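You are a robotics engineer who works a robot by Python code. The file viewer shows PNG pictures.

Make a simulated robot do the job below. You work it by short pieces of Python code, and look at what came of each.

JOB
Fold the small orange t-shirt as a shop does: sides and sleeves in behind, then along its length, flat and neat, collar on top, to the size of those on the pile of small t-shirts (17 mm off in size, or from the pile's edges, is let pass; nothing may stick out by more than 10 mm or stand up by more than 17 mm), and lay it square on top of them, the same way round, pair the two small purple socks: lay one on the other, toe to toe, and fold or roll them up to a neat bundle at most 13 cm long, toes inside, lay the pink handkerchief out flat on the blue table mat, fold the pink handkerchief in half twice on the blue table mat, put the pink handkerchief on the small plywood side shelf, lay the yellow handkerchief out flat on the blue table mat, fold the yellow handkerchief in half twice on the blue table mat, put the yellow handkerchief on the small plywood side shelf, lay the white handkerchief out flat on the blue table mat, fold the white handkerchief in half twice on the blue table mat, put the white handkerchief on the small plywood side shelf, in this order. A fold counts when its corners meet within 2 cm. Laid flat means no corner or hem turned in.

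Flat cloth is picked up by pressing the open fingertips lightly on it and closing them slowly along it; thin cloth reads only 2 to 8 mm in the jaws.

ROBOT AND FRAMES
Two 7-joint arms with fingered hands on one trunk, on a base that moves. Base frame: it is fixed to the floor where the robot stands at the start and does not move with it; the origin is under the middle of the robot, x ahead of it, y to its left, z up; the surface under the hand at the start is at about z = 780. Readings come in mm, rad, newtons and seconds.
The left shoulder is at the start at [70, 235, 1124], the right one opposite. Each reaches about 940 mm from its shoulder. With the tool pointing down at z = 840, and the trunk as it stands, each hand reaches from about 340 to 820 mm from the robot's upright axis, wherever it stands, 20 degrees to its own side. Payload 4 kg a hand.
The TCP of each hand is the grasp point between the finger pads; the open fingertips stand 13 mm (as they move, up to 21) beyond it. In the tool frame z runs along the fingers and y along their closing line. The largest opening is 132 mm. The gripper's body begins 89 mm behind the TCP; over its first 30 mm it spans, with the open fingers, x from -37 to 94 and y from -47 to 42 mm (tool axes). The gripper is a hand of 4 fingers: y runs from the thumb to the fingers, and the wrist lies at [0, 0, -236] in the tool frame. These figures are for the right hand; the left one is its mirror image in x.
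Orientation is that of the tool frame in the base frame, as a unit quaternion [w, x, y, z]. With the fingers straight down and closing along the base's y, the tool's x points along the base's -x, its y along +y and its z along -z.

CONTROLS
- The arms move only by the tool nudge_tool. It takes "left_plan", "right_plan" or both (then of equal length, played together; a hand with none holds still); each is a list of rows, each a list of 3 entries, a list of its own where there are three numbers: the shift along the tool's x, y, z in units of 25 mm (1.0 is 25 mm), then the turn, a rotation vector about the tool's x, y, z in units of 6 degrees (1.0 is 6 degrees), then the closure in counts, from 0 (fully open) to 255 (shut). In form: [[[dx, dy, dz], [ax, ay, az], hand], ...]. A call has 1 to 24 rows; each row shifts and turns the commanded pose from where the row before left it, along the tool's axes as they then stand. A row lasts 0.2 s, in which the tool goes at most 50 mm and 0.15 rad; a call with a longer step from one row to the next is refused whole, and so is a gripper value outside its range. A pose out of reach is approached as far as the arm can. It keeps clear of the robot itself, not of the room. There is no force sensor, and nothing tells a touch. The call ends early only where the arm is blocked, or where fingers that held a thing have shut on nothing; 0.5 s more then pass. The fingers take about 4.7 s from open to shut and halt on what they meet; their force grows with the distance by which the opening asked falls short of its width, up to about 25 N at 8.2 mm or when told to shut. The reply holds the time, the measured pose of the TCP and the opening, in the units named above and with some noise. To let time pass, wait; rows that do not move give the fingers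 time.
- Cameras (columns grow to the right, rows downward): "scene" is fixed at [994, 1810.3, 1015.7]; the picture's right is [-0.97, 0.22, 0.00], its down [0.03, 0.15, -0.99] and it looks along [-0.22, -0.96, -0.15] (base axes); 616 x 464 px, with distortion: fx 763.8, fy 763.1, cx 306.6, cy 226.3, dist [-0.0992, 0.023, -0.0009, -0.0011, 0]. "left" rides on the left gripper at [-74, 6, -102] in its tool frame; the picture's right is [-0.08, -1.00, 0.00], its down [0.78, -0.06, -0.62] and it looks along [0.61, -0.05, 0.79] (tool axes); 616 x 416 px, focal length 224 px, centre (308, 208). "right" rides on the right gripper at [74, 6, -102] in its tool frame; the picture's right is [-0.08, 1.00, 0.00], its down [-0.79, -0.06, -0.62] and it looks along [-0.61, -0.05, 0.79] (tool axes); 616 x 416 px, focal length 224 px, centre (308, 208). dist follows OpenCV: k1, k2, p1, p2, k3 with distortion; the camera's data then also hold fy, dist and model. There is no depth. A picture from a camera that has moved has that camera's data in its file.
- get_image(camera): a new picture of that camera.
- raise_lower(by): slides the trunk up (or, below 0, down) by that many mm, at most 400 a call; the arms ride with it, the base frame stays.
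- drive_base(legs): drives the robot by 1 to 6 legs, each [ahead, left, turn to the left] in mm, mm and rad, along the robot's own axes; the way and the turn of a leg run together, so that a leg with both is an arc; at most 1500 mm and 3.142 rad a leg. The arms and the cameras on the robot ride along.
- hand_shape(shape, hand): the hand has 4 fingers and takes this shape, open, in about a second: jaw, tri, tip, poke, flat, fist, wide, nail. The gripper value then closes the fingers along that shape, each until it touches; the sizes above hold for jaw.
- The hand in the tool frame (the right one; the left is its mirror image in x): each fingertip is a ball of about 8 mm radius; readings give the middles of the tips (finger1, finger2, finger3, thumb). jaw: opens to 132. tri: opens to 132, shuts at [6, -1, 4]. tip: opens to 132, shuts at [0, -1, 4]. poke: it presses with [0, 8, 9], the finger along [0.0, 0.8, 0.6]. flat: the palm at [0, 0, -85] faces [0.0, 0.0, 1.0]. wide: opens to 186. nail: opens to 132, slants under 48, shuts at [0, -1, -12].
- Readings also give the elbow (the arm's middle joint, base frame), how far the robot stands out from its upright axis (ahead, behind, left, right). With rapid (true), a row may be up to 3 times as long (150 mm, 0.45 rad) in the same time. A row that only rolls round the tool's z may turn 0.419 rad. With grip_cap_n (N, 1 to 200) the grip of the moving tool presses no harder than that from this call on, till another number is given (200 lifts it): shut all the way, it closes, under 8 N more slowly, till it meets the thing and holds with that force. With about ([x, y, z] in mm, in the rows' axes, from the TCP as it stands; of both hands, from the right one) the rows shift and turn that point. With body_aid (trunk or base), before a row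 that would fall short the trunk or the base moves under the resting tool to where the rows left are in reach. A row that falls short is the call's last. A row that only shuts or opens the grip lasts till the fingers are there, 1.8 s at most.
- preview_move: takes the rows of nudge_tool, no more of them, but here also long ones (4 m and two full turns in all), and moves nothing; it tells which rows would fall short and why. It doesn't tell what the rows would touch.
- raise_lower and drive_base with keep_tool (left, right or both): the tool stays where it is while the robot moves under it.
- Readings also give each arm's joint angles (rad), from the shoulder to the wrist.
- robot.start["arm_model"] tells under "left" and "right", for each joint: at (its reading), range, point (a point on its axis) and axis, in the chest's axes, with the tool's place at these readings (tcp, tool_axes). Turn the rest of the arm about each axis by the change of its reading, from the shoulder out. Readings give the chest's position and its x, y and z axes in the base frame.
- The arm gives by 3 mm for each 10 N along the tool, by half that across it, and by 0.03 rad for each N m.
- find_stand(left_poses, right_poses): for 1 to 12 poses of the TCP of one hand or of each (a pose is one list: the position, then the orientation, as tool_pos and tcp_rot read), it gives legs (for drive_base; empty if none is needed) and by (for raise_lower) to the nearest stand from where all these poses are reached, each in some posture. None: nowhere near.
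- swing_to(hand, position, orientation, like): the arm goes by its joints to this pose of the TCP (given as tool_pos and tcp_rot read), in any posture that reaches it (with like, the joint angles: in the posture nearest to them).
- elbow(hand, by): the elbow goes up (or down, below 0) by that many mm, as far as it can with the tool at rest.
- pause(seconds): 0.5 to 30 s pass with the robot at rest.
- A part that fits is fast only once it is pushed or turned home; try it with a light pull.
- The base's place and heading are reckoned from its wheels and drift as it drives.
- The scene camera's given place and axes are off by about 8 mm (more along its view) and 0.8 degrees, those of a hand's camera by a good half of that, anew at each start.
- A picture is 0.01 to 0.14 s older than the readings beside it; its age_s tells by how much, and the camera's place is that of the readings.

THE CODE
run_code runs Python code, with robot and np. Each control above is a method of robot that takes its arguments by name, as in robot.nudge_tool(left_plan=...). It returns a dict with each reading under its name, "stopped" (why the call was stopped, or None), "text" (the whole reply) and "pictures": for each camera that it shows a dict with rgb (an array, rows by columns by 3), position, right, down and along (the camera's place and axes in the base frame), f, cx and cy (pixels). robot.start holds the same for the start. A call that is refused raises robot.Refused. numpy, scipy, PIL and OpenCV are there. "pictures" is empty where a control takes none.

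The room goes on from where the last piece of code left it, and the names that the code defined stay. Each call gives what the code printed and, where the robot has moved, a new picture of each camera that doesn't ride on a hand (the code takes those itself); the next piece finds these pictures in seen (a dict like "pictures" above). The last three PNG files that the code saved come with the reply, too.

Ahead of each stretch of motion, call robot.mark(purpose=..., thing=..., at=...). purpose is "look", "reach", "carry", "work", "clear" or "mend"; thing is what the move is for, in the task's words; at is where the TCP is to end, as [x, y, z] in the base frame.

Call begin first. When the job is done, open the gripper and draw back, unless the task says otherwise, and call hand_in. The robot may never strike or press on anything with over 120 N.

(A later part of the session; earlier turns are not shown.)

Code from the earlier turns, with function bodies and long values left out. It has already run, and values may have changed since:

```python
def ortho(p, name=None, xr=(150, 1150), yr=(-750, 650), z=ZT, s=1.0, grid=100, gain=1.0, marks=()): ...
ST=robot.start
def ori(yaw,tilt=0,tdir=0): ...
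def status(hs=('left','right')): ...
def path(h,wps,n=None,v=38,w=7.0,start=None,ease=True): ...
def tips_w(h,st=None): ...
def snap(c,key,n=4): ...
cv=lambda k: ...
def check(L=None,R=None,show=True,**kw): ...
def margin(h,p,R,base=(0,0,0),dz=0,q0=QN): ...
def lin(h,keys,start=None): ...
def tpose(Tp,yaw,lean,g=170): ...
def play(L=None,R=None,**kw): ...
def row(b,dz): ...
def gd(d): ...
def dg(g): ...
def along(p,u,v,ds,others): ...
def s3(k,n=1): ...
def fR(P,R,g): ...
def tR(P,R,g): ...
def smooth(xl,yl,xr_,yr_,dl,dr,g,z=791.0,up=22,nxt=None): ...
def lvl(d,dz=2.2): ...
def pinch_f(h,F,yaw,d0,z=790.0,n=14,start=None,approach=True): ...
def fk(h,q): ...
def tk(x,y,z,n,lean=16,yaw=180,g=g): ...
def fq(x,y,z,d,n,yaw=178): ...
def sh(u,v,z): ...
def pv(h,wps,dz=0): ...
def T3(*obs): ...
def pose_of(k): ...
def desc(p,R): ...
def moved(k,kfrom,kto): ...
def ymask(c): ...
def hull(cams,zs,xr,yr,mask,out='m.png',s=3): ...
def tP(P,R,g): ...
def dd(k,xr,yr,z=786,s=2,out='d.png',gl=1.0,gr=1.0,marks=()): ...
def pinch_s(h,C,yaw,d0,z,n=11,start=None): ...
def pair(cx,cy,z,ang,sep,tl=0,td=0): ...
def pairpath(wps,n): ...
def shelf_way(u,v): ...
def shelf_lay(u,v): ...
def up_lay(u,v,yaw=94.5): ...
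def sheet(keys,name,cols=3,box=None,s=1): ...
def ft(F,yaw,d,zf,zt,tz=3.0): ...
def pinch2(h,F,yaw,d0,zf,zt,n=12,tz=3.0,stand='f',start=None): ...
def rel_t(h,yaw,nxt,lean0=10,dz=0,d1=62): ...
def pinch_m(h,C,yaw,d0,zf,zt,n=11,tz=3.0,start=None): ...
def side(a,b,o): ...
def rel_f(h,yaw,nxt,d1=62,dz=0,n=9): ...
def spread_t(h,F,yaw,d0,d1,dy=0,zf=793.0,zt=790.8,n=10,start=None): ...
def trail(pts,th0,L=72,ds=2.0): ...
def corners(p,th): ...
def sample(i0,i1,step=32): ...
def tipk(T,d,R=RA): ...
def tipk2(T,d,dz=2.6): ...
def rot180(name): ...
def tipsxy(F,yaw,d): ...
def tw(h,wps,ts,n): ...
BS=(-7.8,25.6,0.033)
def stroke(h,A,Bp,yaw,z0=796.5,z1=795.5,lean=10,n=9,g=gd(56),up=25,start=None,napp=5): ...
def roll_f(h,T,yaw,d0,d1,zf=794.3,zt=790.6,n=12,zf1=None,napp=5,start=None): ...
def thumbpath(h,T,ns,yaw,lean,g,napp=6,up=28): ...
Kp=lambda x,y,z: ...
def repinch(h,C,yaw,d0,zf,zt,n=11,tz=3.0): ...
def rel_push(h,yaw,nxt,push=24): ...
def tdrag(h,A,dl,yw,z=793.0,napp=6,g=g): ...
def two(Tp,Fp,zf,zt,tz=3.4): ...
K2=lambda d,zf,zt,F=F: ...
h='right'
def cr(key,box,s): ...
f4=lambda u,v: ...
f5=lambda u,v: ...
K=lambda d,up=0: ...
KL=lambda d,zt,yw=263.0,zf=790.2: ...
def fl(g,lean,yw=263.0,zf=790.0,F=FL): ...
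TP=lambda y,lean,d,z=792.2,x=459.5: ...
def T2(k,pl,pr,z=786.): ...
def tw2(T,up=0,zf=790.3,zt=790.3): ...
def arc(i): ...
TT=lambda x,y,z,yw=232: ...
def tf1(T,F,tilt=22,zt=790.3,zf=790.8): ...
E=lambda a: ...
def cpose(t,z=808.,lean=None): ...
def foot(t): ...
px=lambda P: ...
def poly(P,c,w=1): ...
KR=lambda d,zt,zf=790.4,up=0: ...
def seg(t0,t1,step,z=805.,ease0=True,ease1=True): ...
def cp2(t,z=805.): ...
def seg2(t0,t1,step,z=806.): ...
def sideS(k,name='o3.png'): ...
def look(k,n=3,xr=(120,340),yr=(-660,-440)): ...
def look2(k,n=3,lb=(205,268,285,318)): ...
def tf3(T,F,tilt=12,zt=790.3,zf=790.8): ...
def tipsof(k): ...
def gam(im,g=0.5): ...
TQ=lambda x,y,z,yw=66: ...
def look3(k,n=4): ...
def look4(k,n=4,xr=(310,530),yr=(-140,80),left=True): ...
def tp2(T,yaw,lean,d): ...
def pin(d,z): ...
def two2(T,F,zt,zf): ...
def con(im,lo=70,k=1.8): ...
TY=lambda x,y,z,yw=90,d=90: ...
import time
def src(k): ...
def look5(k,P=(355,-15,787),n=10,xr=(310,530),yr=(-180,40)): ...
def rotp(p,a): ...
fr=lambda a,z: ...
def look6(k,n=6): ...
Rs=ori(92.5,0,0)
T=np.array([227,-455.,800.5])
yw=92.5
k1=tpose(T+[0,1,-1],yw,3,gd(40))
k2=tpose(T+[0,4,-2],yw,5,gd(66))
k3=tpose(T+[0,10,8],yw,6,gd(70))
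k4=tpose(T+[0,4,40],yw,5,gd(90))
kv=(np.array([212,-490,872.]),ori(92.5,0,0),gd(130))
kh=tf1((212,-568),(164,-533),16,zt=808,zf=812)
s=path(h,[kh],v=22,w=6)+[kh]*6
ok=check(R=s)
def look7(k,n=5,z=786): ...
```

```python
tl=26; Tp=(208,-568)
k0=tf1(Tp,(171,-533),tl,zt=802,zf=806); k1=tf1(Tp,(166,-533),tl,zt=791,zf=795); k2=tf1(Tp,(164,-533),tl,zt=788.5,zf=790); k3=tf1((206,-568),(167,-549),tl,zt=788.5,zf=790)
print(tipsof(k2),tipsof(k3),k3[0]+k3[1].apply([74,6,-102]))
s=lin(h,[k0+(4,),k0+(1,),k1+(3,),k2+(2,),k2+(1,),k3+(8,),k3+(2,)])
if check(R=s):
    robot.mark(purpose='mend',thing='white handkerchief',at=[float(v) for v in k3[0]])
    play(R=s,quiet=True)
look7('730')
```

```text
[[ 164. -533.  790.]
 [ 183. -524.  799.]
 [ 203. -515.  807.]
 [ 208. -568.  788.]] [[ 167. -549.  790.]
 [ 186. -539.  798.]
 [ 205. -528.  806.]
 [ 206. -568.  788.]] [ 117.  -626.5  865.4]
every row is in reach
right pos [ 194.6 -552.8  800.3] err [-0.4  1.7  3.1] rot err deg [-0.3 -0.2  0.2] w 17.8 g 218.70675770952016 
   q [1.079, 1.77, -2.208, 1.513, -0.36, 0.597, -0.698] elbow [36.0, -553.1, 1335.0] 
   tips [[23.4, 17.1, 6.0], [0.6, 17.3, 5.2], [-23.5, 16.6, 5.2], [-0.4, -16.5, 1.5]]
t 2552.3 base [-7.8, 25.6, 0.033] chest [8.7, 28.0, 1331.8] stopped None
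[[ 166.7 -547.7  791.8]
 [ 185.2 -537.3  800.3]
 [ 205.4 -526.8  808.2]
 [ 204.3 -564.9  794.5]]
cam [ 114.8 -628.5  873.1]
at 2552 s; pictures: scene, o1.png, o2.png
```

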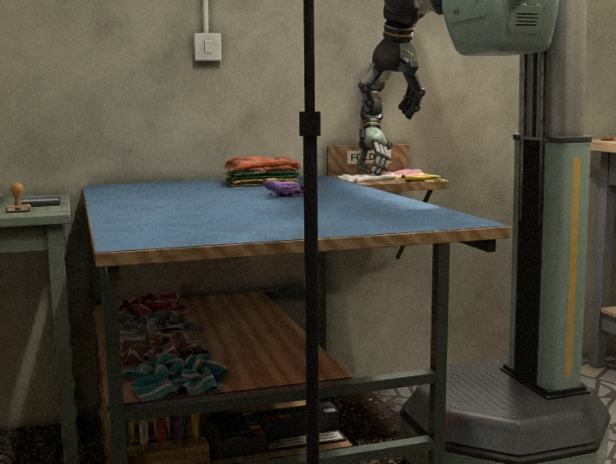

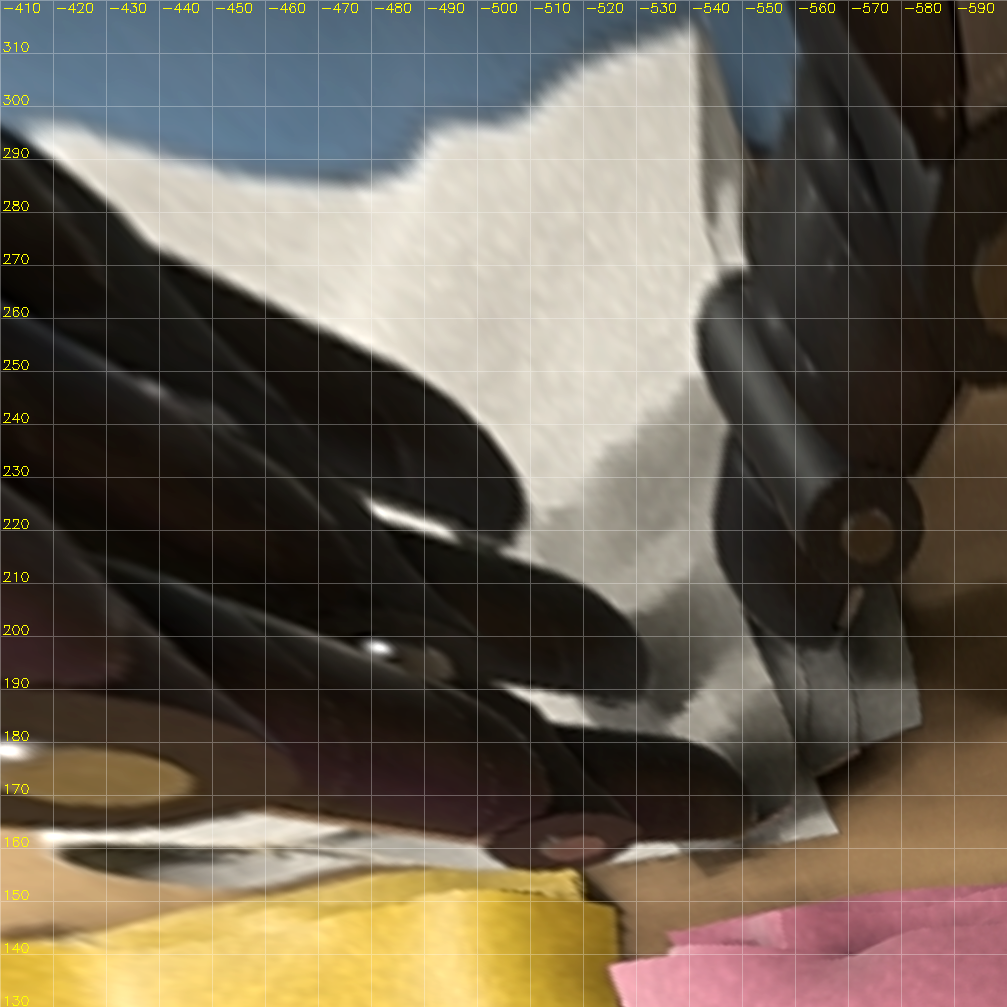

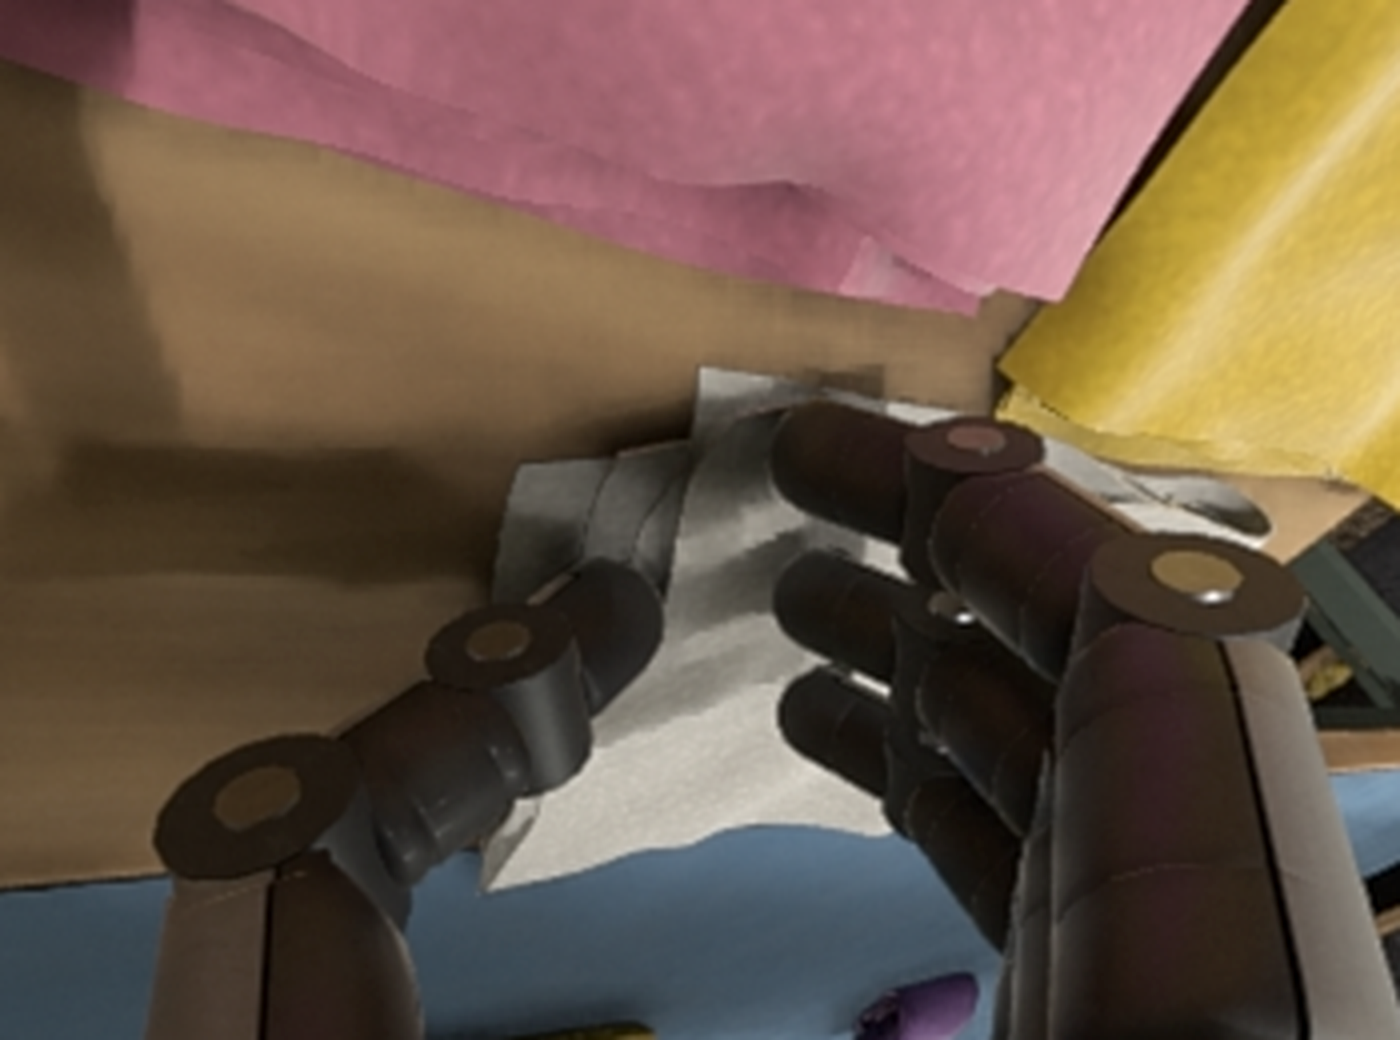

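```python
up=(k3[0]+[0,3,28],k3[1],k3[2])
kh=tf3((280,-535),(203,-573),8,zt=818,zf=816); print(tipsof(kh), np.degrees(np.arctan2(*kh[1].apply([0,1,0])[1::-1]))%360, kh[0]+kh[1].apply([74,6,-102]))
mid=(np.array([218,-535,840.]),ori(165,0,0),kh[2])
s=lin(h,[up+(4,)])+path(h,[mid,kh],v=22,w=7.5,start=up)+[kh]*2
print(len(s))
q=np.array(ST['right_joint angles'])
for a in s[::3]:
    m,q,el=margin(h,a[0],a[1],base=BS,dz=120,q0=q); print(np.round(a[0]),round(m,2),np.round(q,1),np.round(el),np.round(a[0]+a[1].apply([94,0,-105])))
if check(R=s[1::2]):
    robot.mark(purpose='mend',thing='white handkerchief',at=[float(v) for v in kh[0]])
    play(R=s,quiet=True)
look7('731')
```

```text
[[ 233. -607.  822.]
 [ 218. -590.  819.]
 [ 203. -573.  816.]
 [ 280. -535.  818.]] 221.52375280155442 [ 285.7 -608.7  934.1]
23
[ 195. -554.  804.] 0.35 [ 0.6  1.3 -2.2  1.1  0.3  0.6 -0.3] [ 133. -542. 1354.] [ 103. -641.  867.]
[ 195. -552.  825.] 0.35 [ 0.7  1.4 -2.2  1.2  0.2  0.6 -0.4] [ 124. -550. 1379.] [ 103. -639.  888.]
[ 203. -542.  833.] 0.35 [ 0.9  1.5 -2.2  1.4 -0.2  0.4 -0.8] [ 115. -555. 1406.] [ 134. -638.  910.]
[ 212. -536.  839.] 0.36 [ 1.   1.5 -2.2  1.6 -0.4  0.1 -1.1] [ 110. -556. 1415.] [ 172. -632.  934.]
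[ 222. -536.  840.] 0.36 [ 1.   1.5 -2.2  1.7 -0.4 -0.2 -1.3] [ 115. -556. 1414.] [ 211. -627.  947.]
[ 233. -542.  836.] 0.35 [ 1.1  1.5 -2.2  1.7 -0.4 -0.2 -1.7] [ 122. -555. 1409.] [ 253. -626.  947.]
[ 244. -556.  827.] 0.35 [ 1.   1.5 -2.2  1.6 -0.3 -0.2 -2. ] [ 130. -553. 1403.] [ 291. -622.  943.]
[ 248. -562.  823.] 0.35 [ 1.   1.5 -2.2  1.6 -0.3 -0.2 -2.2] [ 133. -552. 1400.] [ 303. -619.  940.]
every row is in reach
right pos [ 248.5 -561.3  824. ] err [0.2 1.1 1.2] rot err deg [-0.2 -0.   0.3] w 63.7 g 129.9325452752341 
   q [0.812, 1.803, -1.733, 1.929, -0.586, -0.257, -2.232] elbow [43.8, -551.9, 1361.2] 
   tips [[23.3, 39.9, 5.5], [-0.7, 40.2, 5.4], [-22.5, 40.3, 5.1], [-0.4, -39.8, 3.8]]
t 2557.0 base [-7.8, 25.6, 0.033] chest [9.5, 26.7, 1331.1] stopped None
[[ 234.6 -605.7  823.1]
 [ 218.5 -588.3  819.8]
 [ 203.9 -572.3  817.1]
 [ 278.1 -534.9  818.9]]
cam [ 286.8 -605.6  941.3]
at 2557 s; pictures: scene, o1.png, o2.png
```

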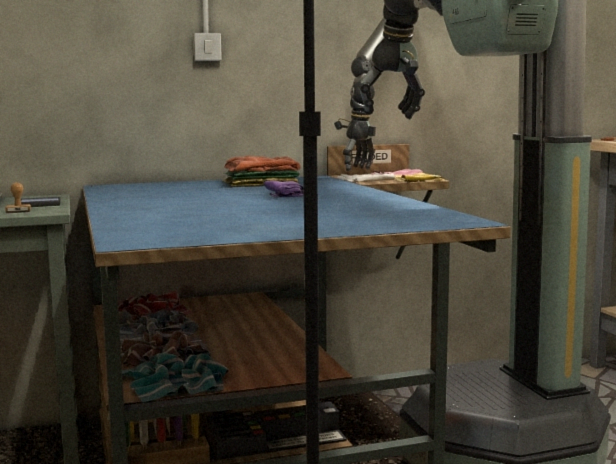

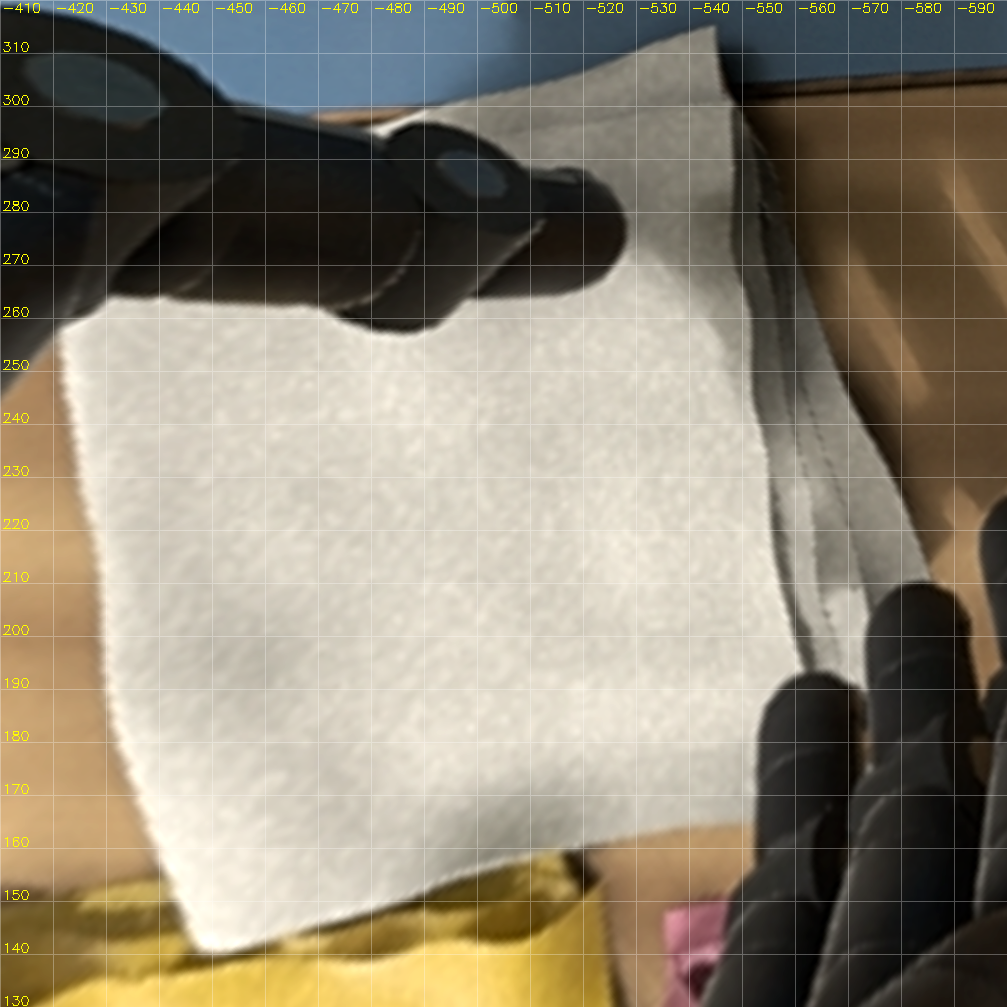

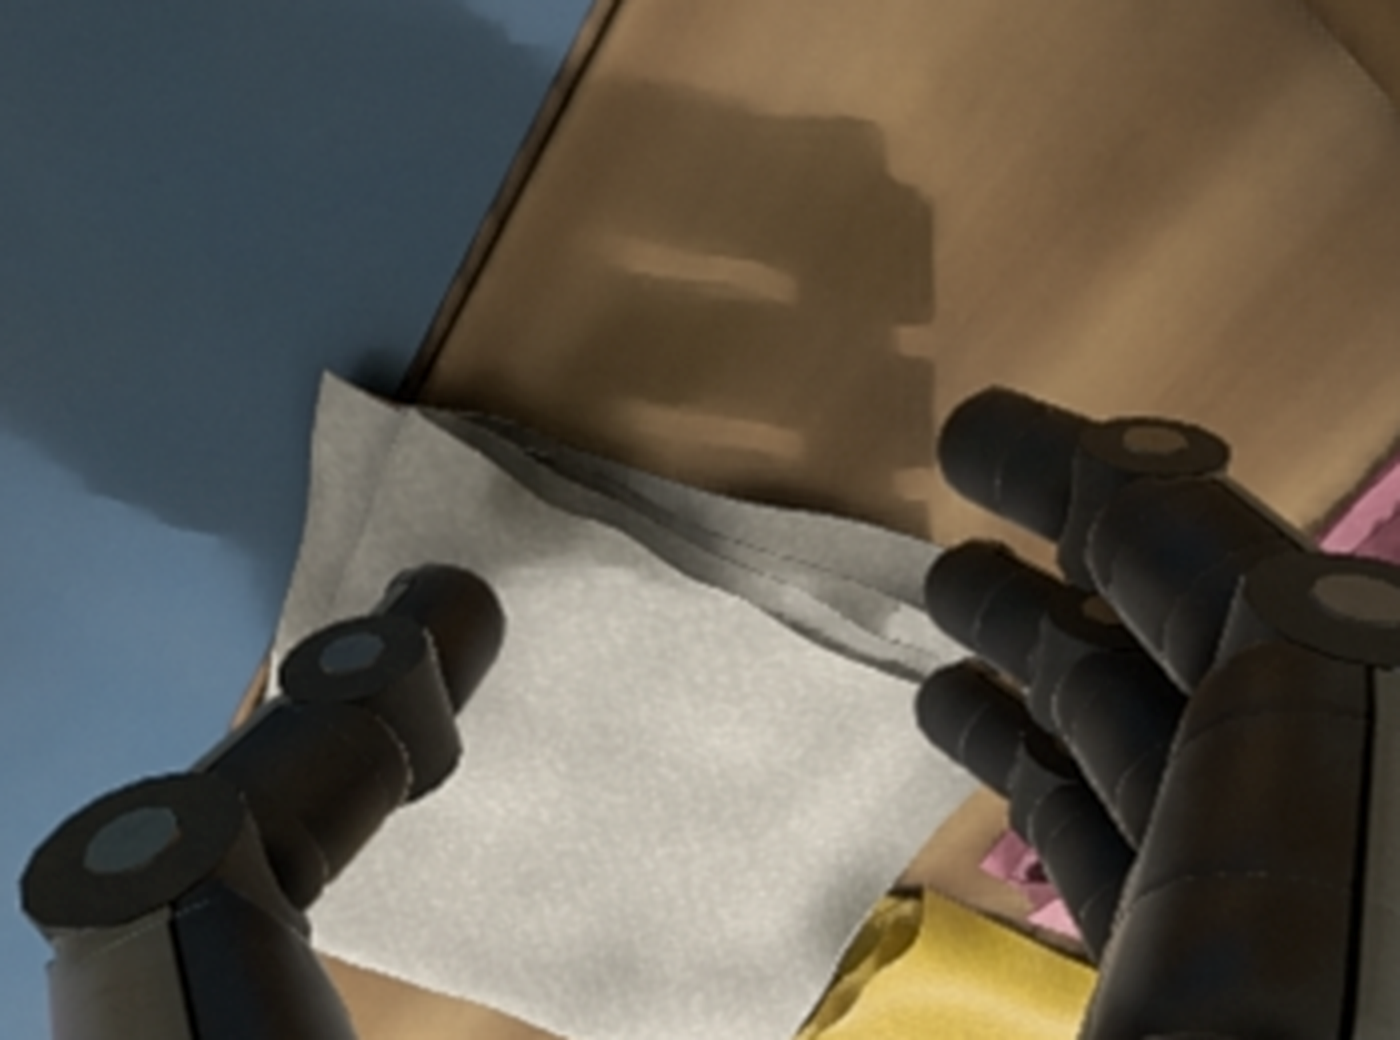

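```python
tl=24; Tp=(232,-570)
kh=tf1(Tp,(174,-546),tl,zt=812,zf=816); k1=tf1(Tp,(170,-546),tl,zt=793,zf=797); k2=tf1(Tp,(167,-546),tl,zt=787,zf=790.3)
print(tipsof(k2),k2[0]+k2[1].apply([74,6,-102]),k2[0]+k2[1].apply([94,-47,-105]))
s=path(h,[kh],v=22,w=7.5)+[kh]*3+lin(h,[k1+(4,),k2+(3,),k2+(2,)],start=kh)
if check(R=s):
    robot.mark(purpose='mend',thing='white handkerchief',at=[float(v) for v in k2[0]])
    play(R=s,quiet=True)
look7('732')
```

```text
[[ 167. -546.  790.]
 [ 181. -530.  799.]
 [ 196. -514.  807.]
 [ 232. -570.  787.]] [ 146.5 -640.   864.3] [ 174.8 -686.9  849.3]
every row is in reach
right pos [ 206.6 -550.7  801.8] err [0.8 0.7 4.9] rot err deg [-0.7 -0.9  0.3] w 46.9 g 163.3761503652587 
   q [0.958, 1.745, -2.058, 1.534, -0.415, 0.548, -0.988] elbow [48.1, -553.9, 1337.9] 
   tips [[22.8, 32.4, 4.7], [-0.3, 31.2, 5.1], [-23.5, 31.6, 5.8], [0.1, -32.5, 2.3]]
t 2563.1 base [-7.8, 25.6, 0.033] chest [8.6, 28.4, 1332.3] stopped None
[[ 167.7 -545.4  795. ]
 [ 182.9 -529.8  802.8]
 [ 197.  -513.1  810.6]
 [ 232.1 -569.3  793.9]]
cam [ 145.4 -642.5  874.2]
at 2563 s; pictures: scene, o1.png, o2.png
```

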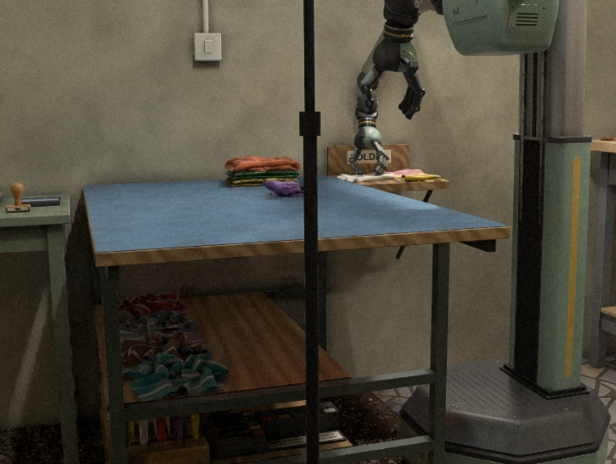

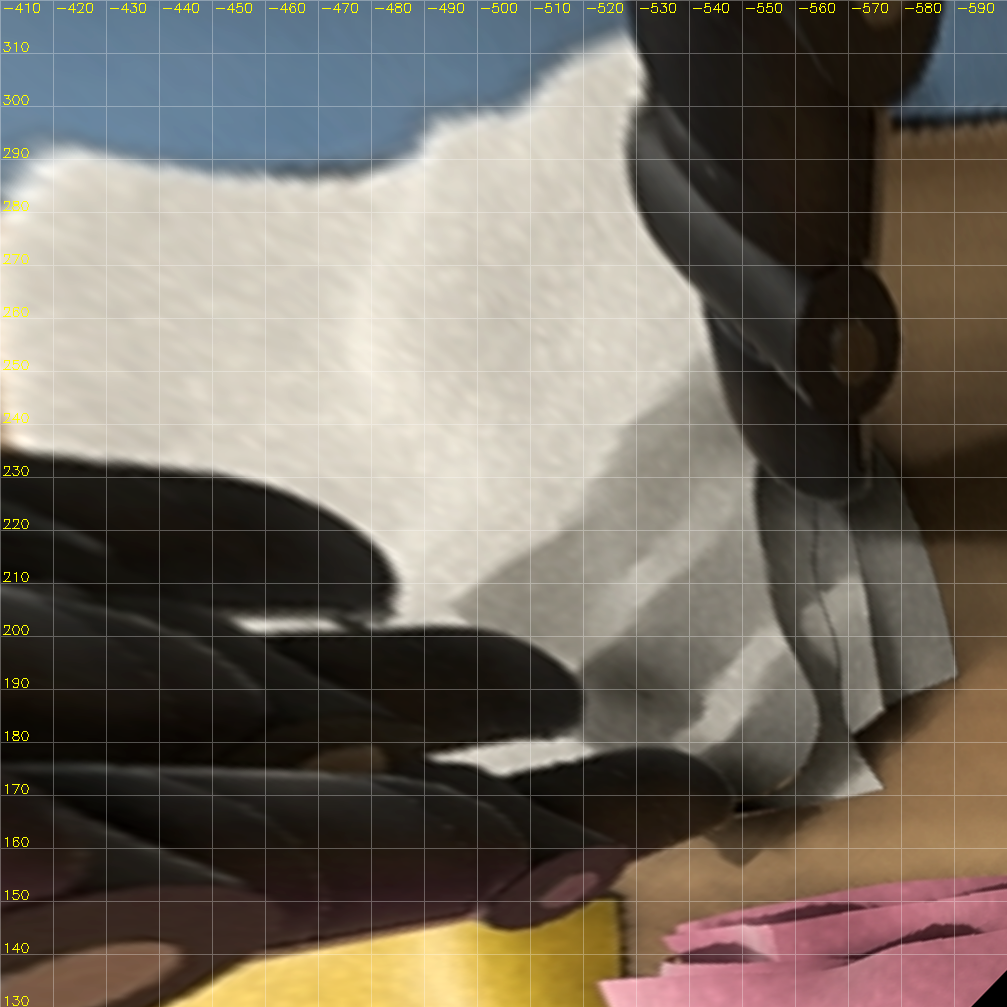

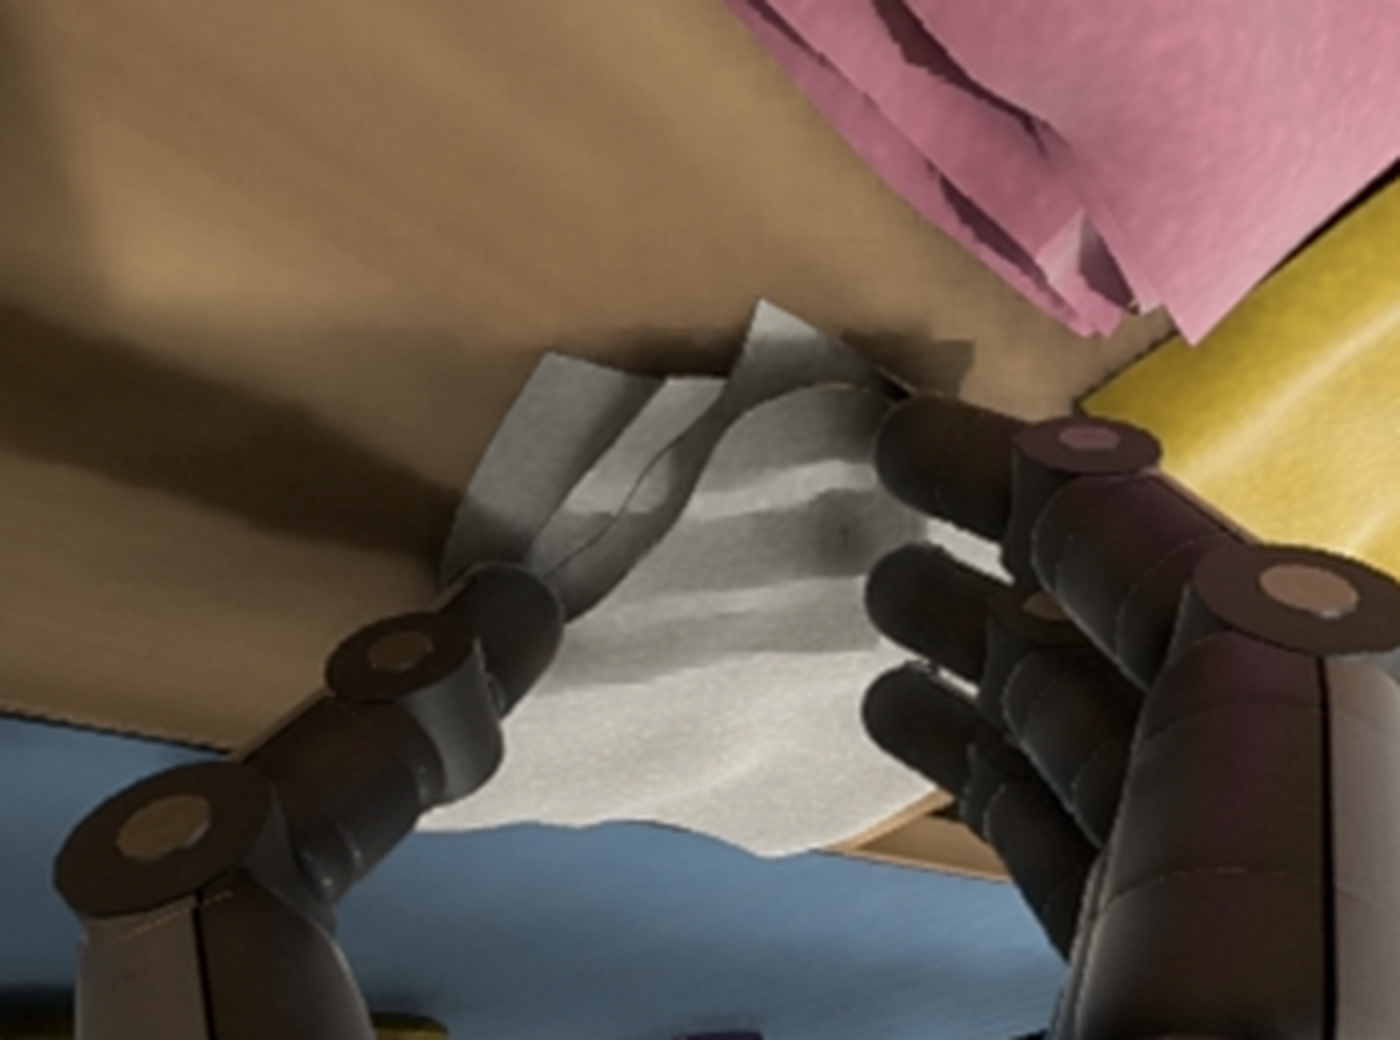

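```python
tl=23; Tp=(210,-575)
u0=(k2[0]+[0,0,12],k2[1],k2[2])
kh=tf1(Tp,(174,-533),tl,zt=801,zf=804); k1=tf1(Tp,(171,-533),tl,zt=792,zf=794); k2=tf1(Tp,(171,-533),tl,zt=789,zf=790.3); k3=tf1((209,-575),(179,-547),tl,zt=789,zf=790.8)
print(tipsof(k2),tipsof(k3),k3[0]+k3[1].apply([74,6,-102]))
s=lin(h,[u0+(3,),kh+(5,),kh+(2,),k1+(3,),k2+(2,),k2+(1,)])
robot.mark(purpose='mend',thing='white handkerchief',at=[float(v) for v in k3[0]])
play(R=s,quiet=True); print(tips_w(h)); snap('right','R733a',2)
ortho(cv('R733a'),'o3.png',z=786,xr=(130,320),yr=(-600,-410),s=5.3,grid=10,gain=1.15)
play(R=lin(h,[k3+(8,),k3+(2,)]),quiet=True)
look7('733')
```

```text
[[ 171. -533.  790.]
 [ 192. -527.  798.]
 [ 212. -520.  806.]
 [ 210. -575.  789.]] [[ 179. -547.  791.]
 [ 201. -543.  797.]
 [ 222. -539.  804.]
 [ 209. -575.  789.]] [ 110.8 -601.3  871.7]
[[ 171.3 -533.8  793.1]
 [ 192.3 -527.4  800.7]
 [ 211.9 -520.4  807.8]
 [ 209.8 -575.1  792.7]]
right pos [ 203.2 -559.2  799. ] err [-0.6  0.6  1.7] rot err deg [-0.3  0.   0.2] w 13.3 g 224.08295502707287 
   q [1.098, 1.819, -2.234, 1.585, -0.265, 0.473, -0.358] elbow [20.0, -551.2, 1342.1] 
   tips [[23.3, 12.1, 5.4], [0.7, 13.8, 4.8], [-23.9, 12.8, 3.5], [-0.1, -12.1, 2.2]]
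t 2569.1 base [-7.7, 25.6, 0.033] chest [9.0, 27.0, 1332.5] stopped None
[[ 179.3 -550.3  790.8]
 [ 200.  -544.9  798.2]
 [ 223.2 -542.   806. ]
 [ 206.8 -569.7  793.7]]
cam [ 107.6 -604.   878.2]
at 2569 s; pictures: scene, o3.png, o1.png, o2.png
```

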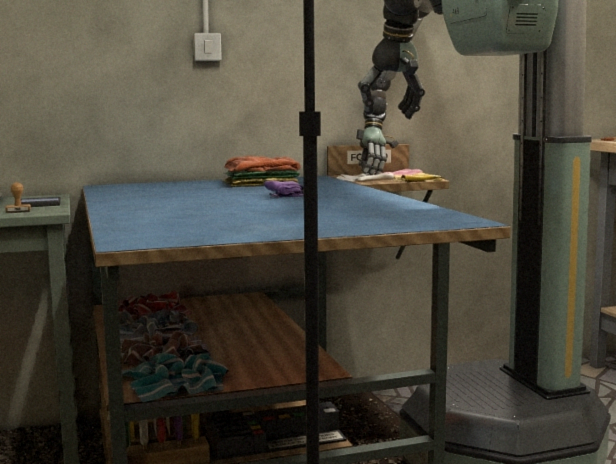

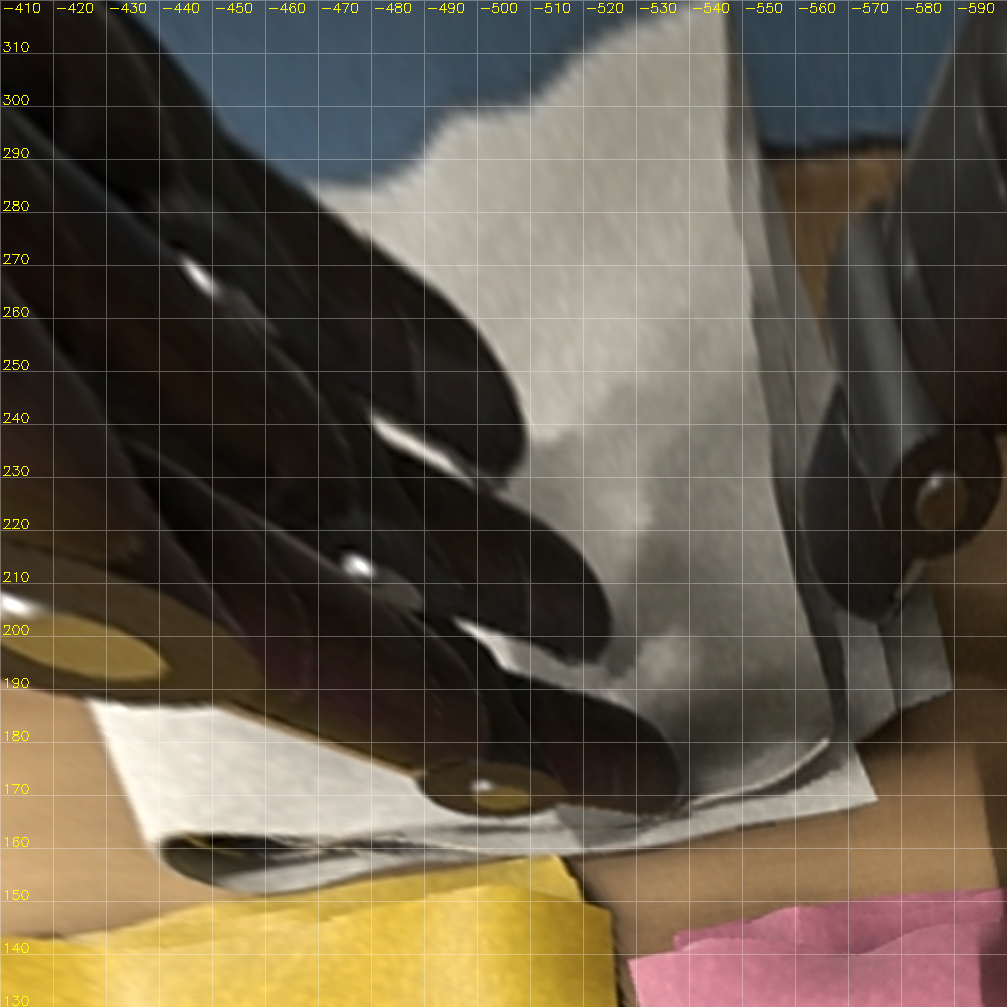

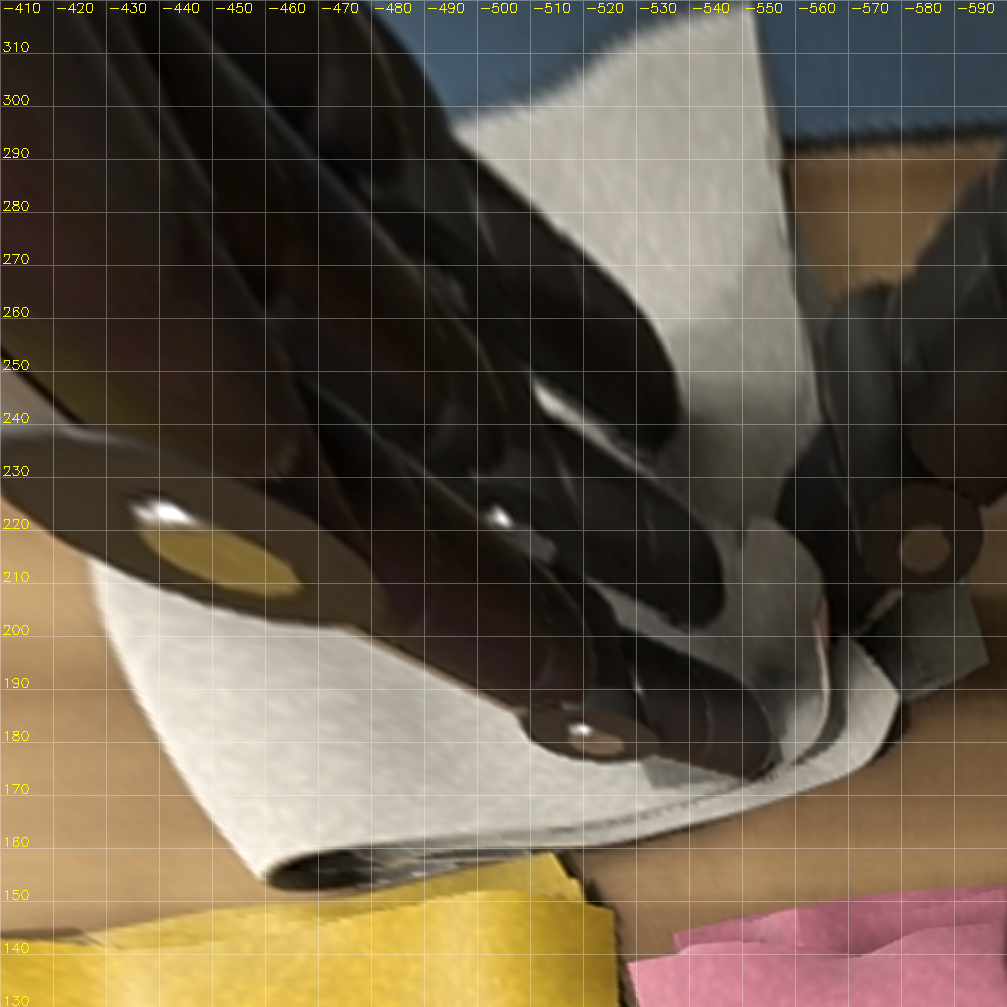

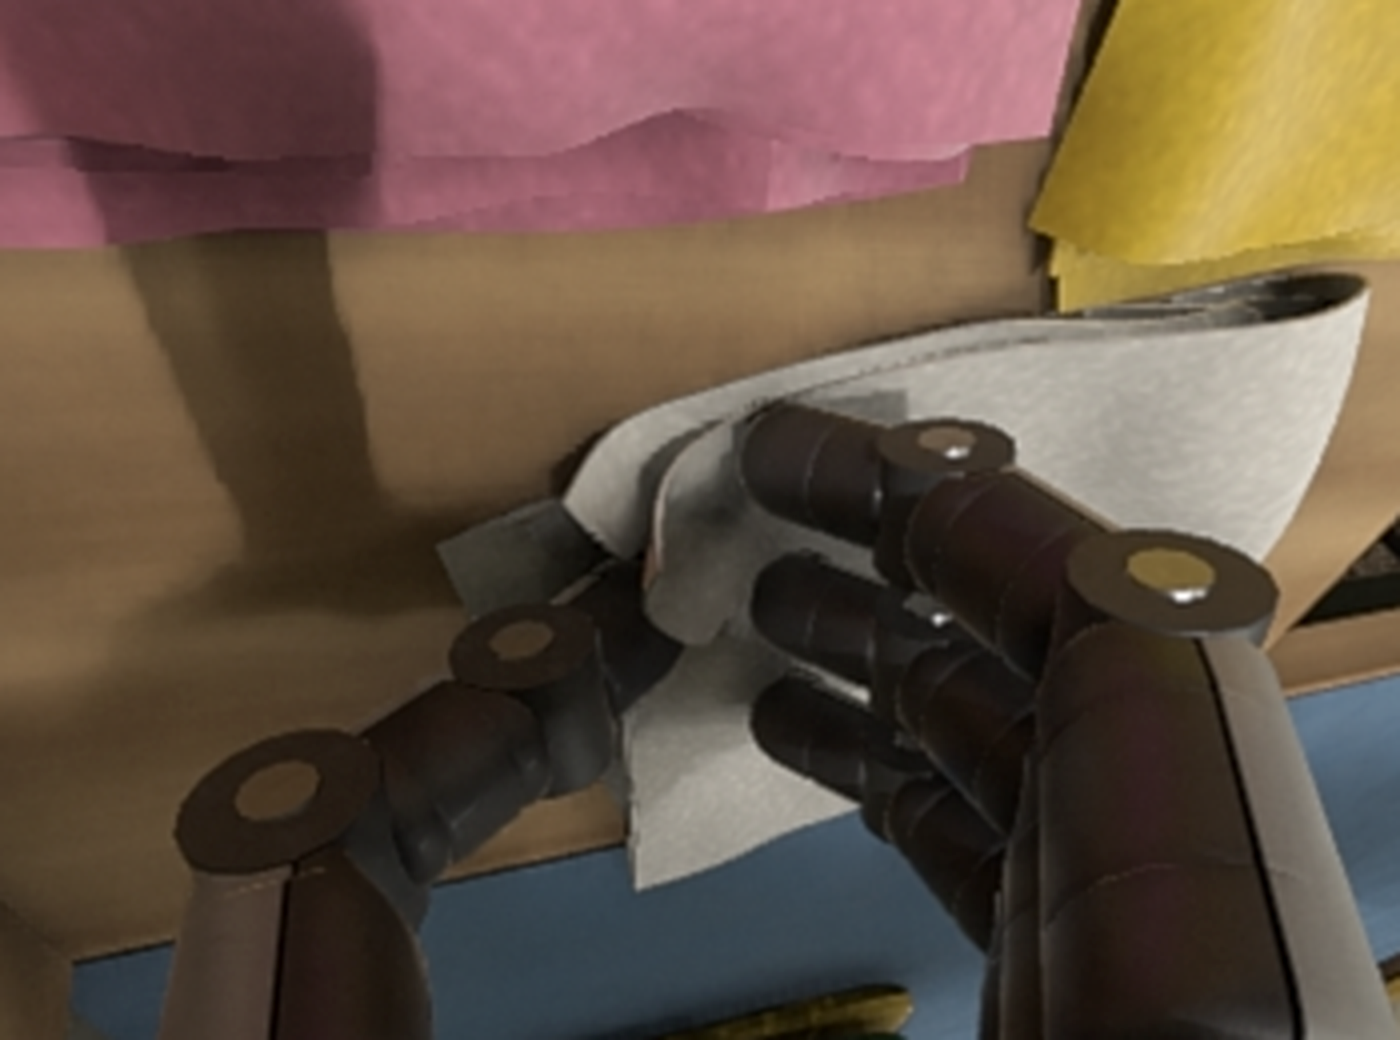

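```python
k4=tf1((213,-581),(179,-548),20,zt=803,zf=791); k5=(k4[0]+[0,3,26],k4[1],k4[2])
kv=(np.array([215,-505,866.]),ori(92.5,0,0),gd(130))
print(tipsof(k4),k4[0]+k4[1].apply([74,6,-102]))
s=lin(h,[k4+(5,),k4+(1,),k5+(4,)])+path(h,[kv],start=k5,v=22,w=6)+[kv]*6
robot.mark(purpose='clear',thing='white handkerchief',at=[float(v) for v in kv[0]])
play(R=s,quiet=True)
def look8(k,n=6,z=786):
    status(('right',)); s3(k,n)
    ortho(cv('R'+k),'o1.png',z=z,xr=(130,330),yr=(-620,-410),s=4.8,grid=10,gain=1.15)
    gam(cr('R'+k,(170,30,410,240),5),0.9).save('o2.png'); sideS(k); print('cam',cv('R'+k)['position'],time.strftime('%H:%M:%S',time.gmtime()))
look8('734')
```

```text
[[ 179. -548.  791.]
 [ 199. -540.  800.]
 [ 218. -533.  809.]
 [ 213. -581.  803.]] [  99.3 -589.9  869.6]
right pos [ 214.5 -503.8  866.7] err [-0.5  1.2  0.7] rot err deg [-0.5 -0.   0.2] w 110.6 g 38.63636363636363 
   q [1.004, 1.934, -1.782, 2.114, -0.808, -0.192, 0.068] elbow [-1.0, -544.1, 1374.8] 
   tips [[22.4, 64.3, 4.1], [0.0, 62.5, 6.3], [-22.9, 63.3, 5.2], [-0.1, -65.6, 4.4]]
t 2573.8 base [-7.8, 25.6, 0.033] chest [9.3, 26.9, 1331.1] stopped None
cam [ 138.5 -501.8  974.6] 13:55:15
at 2574 s; pictures: scene, o1.png, o2.png, o3.png
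```

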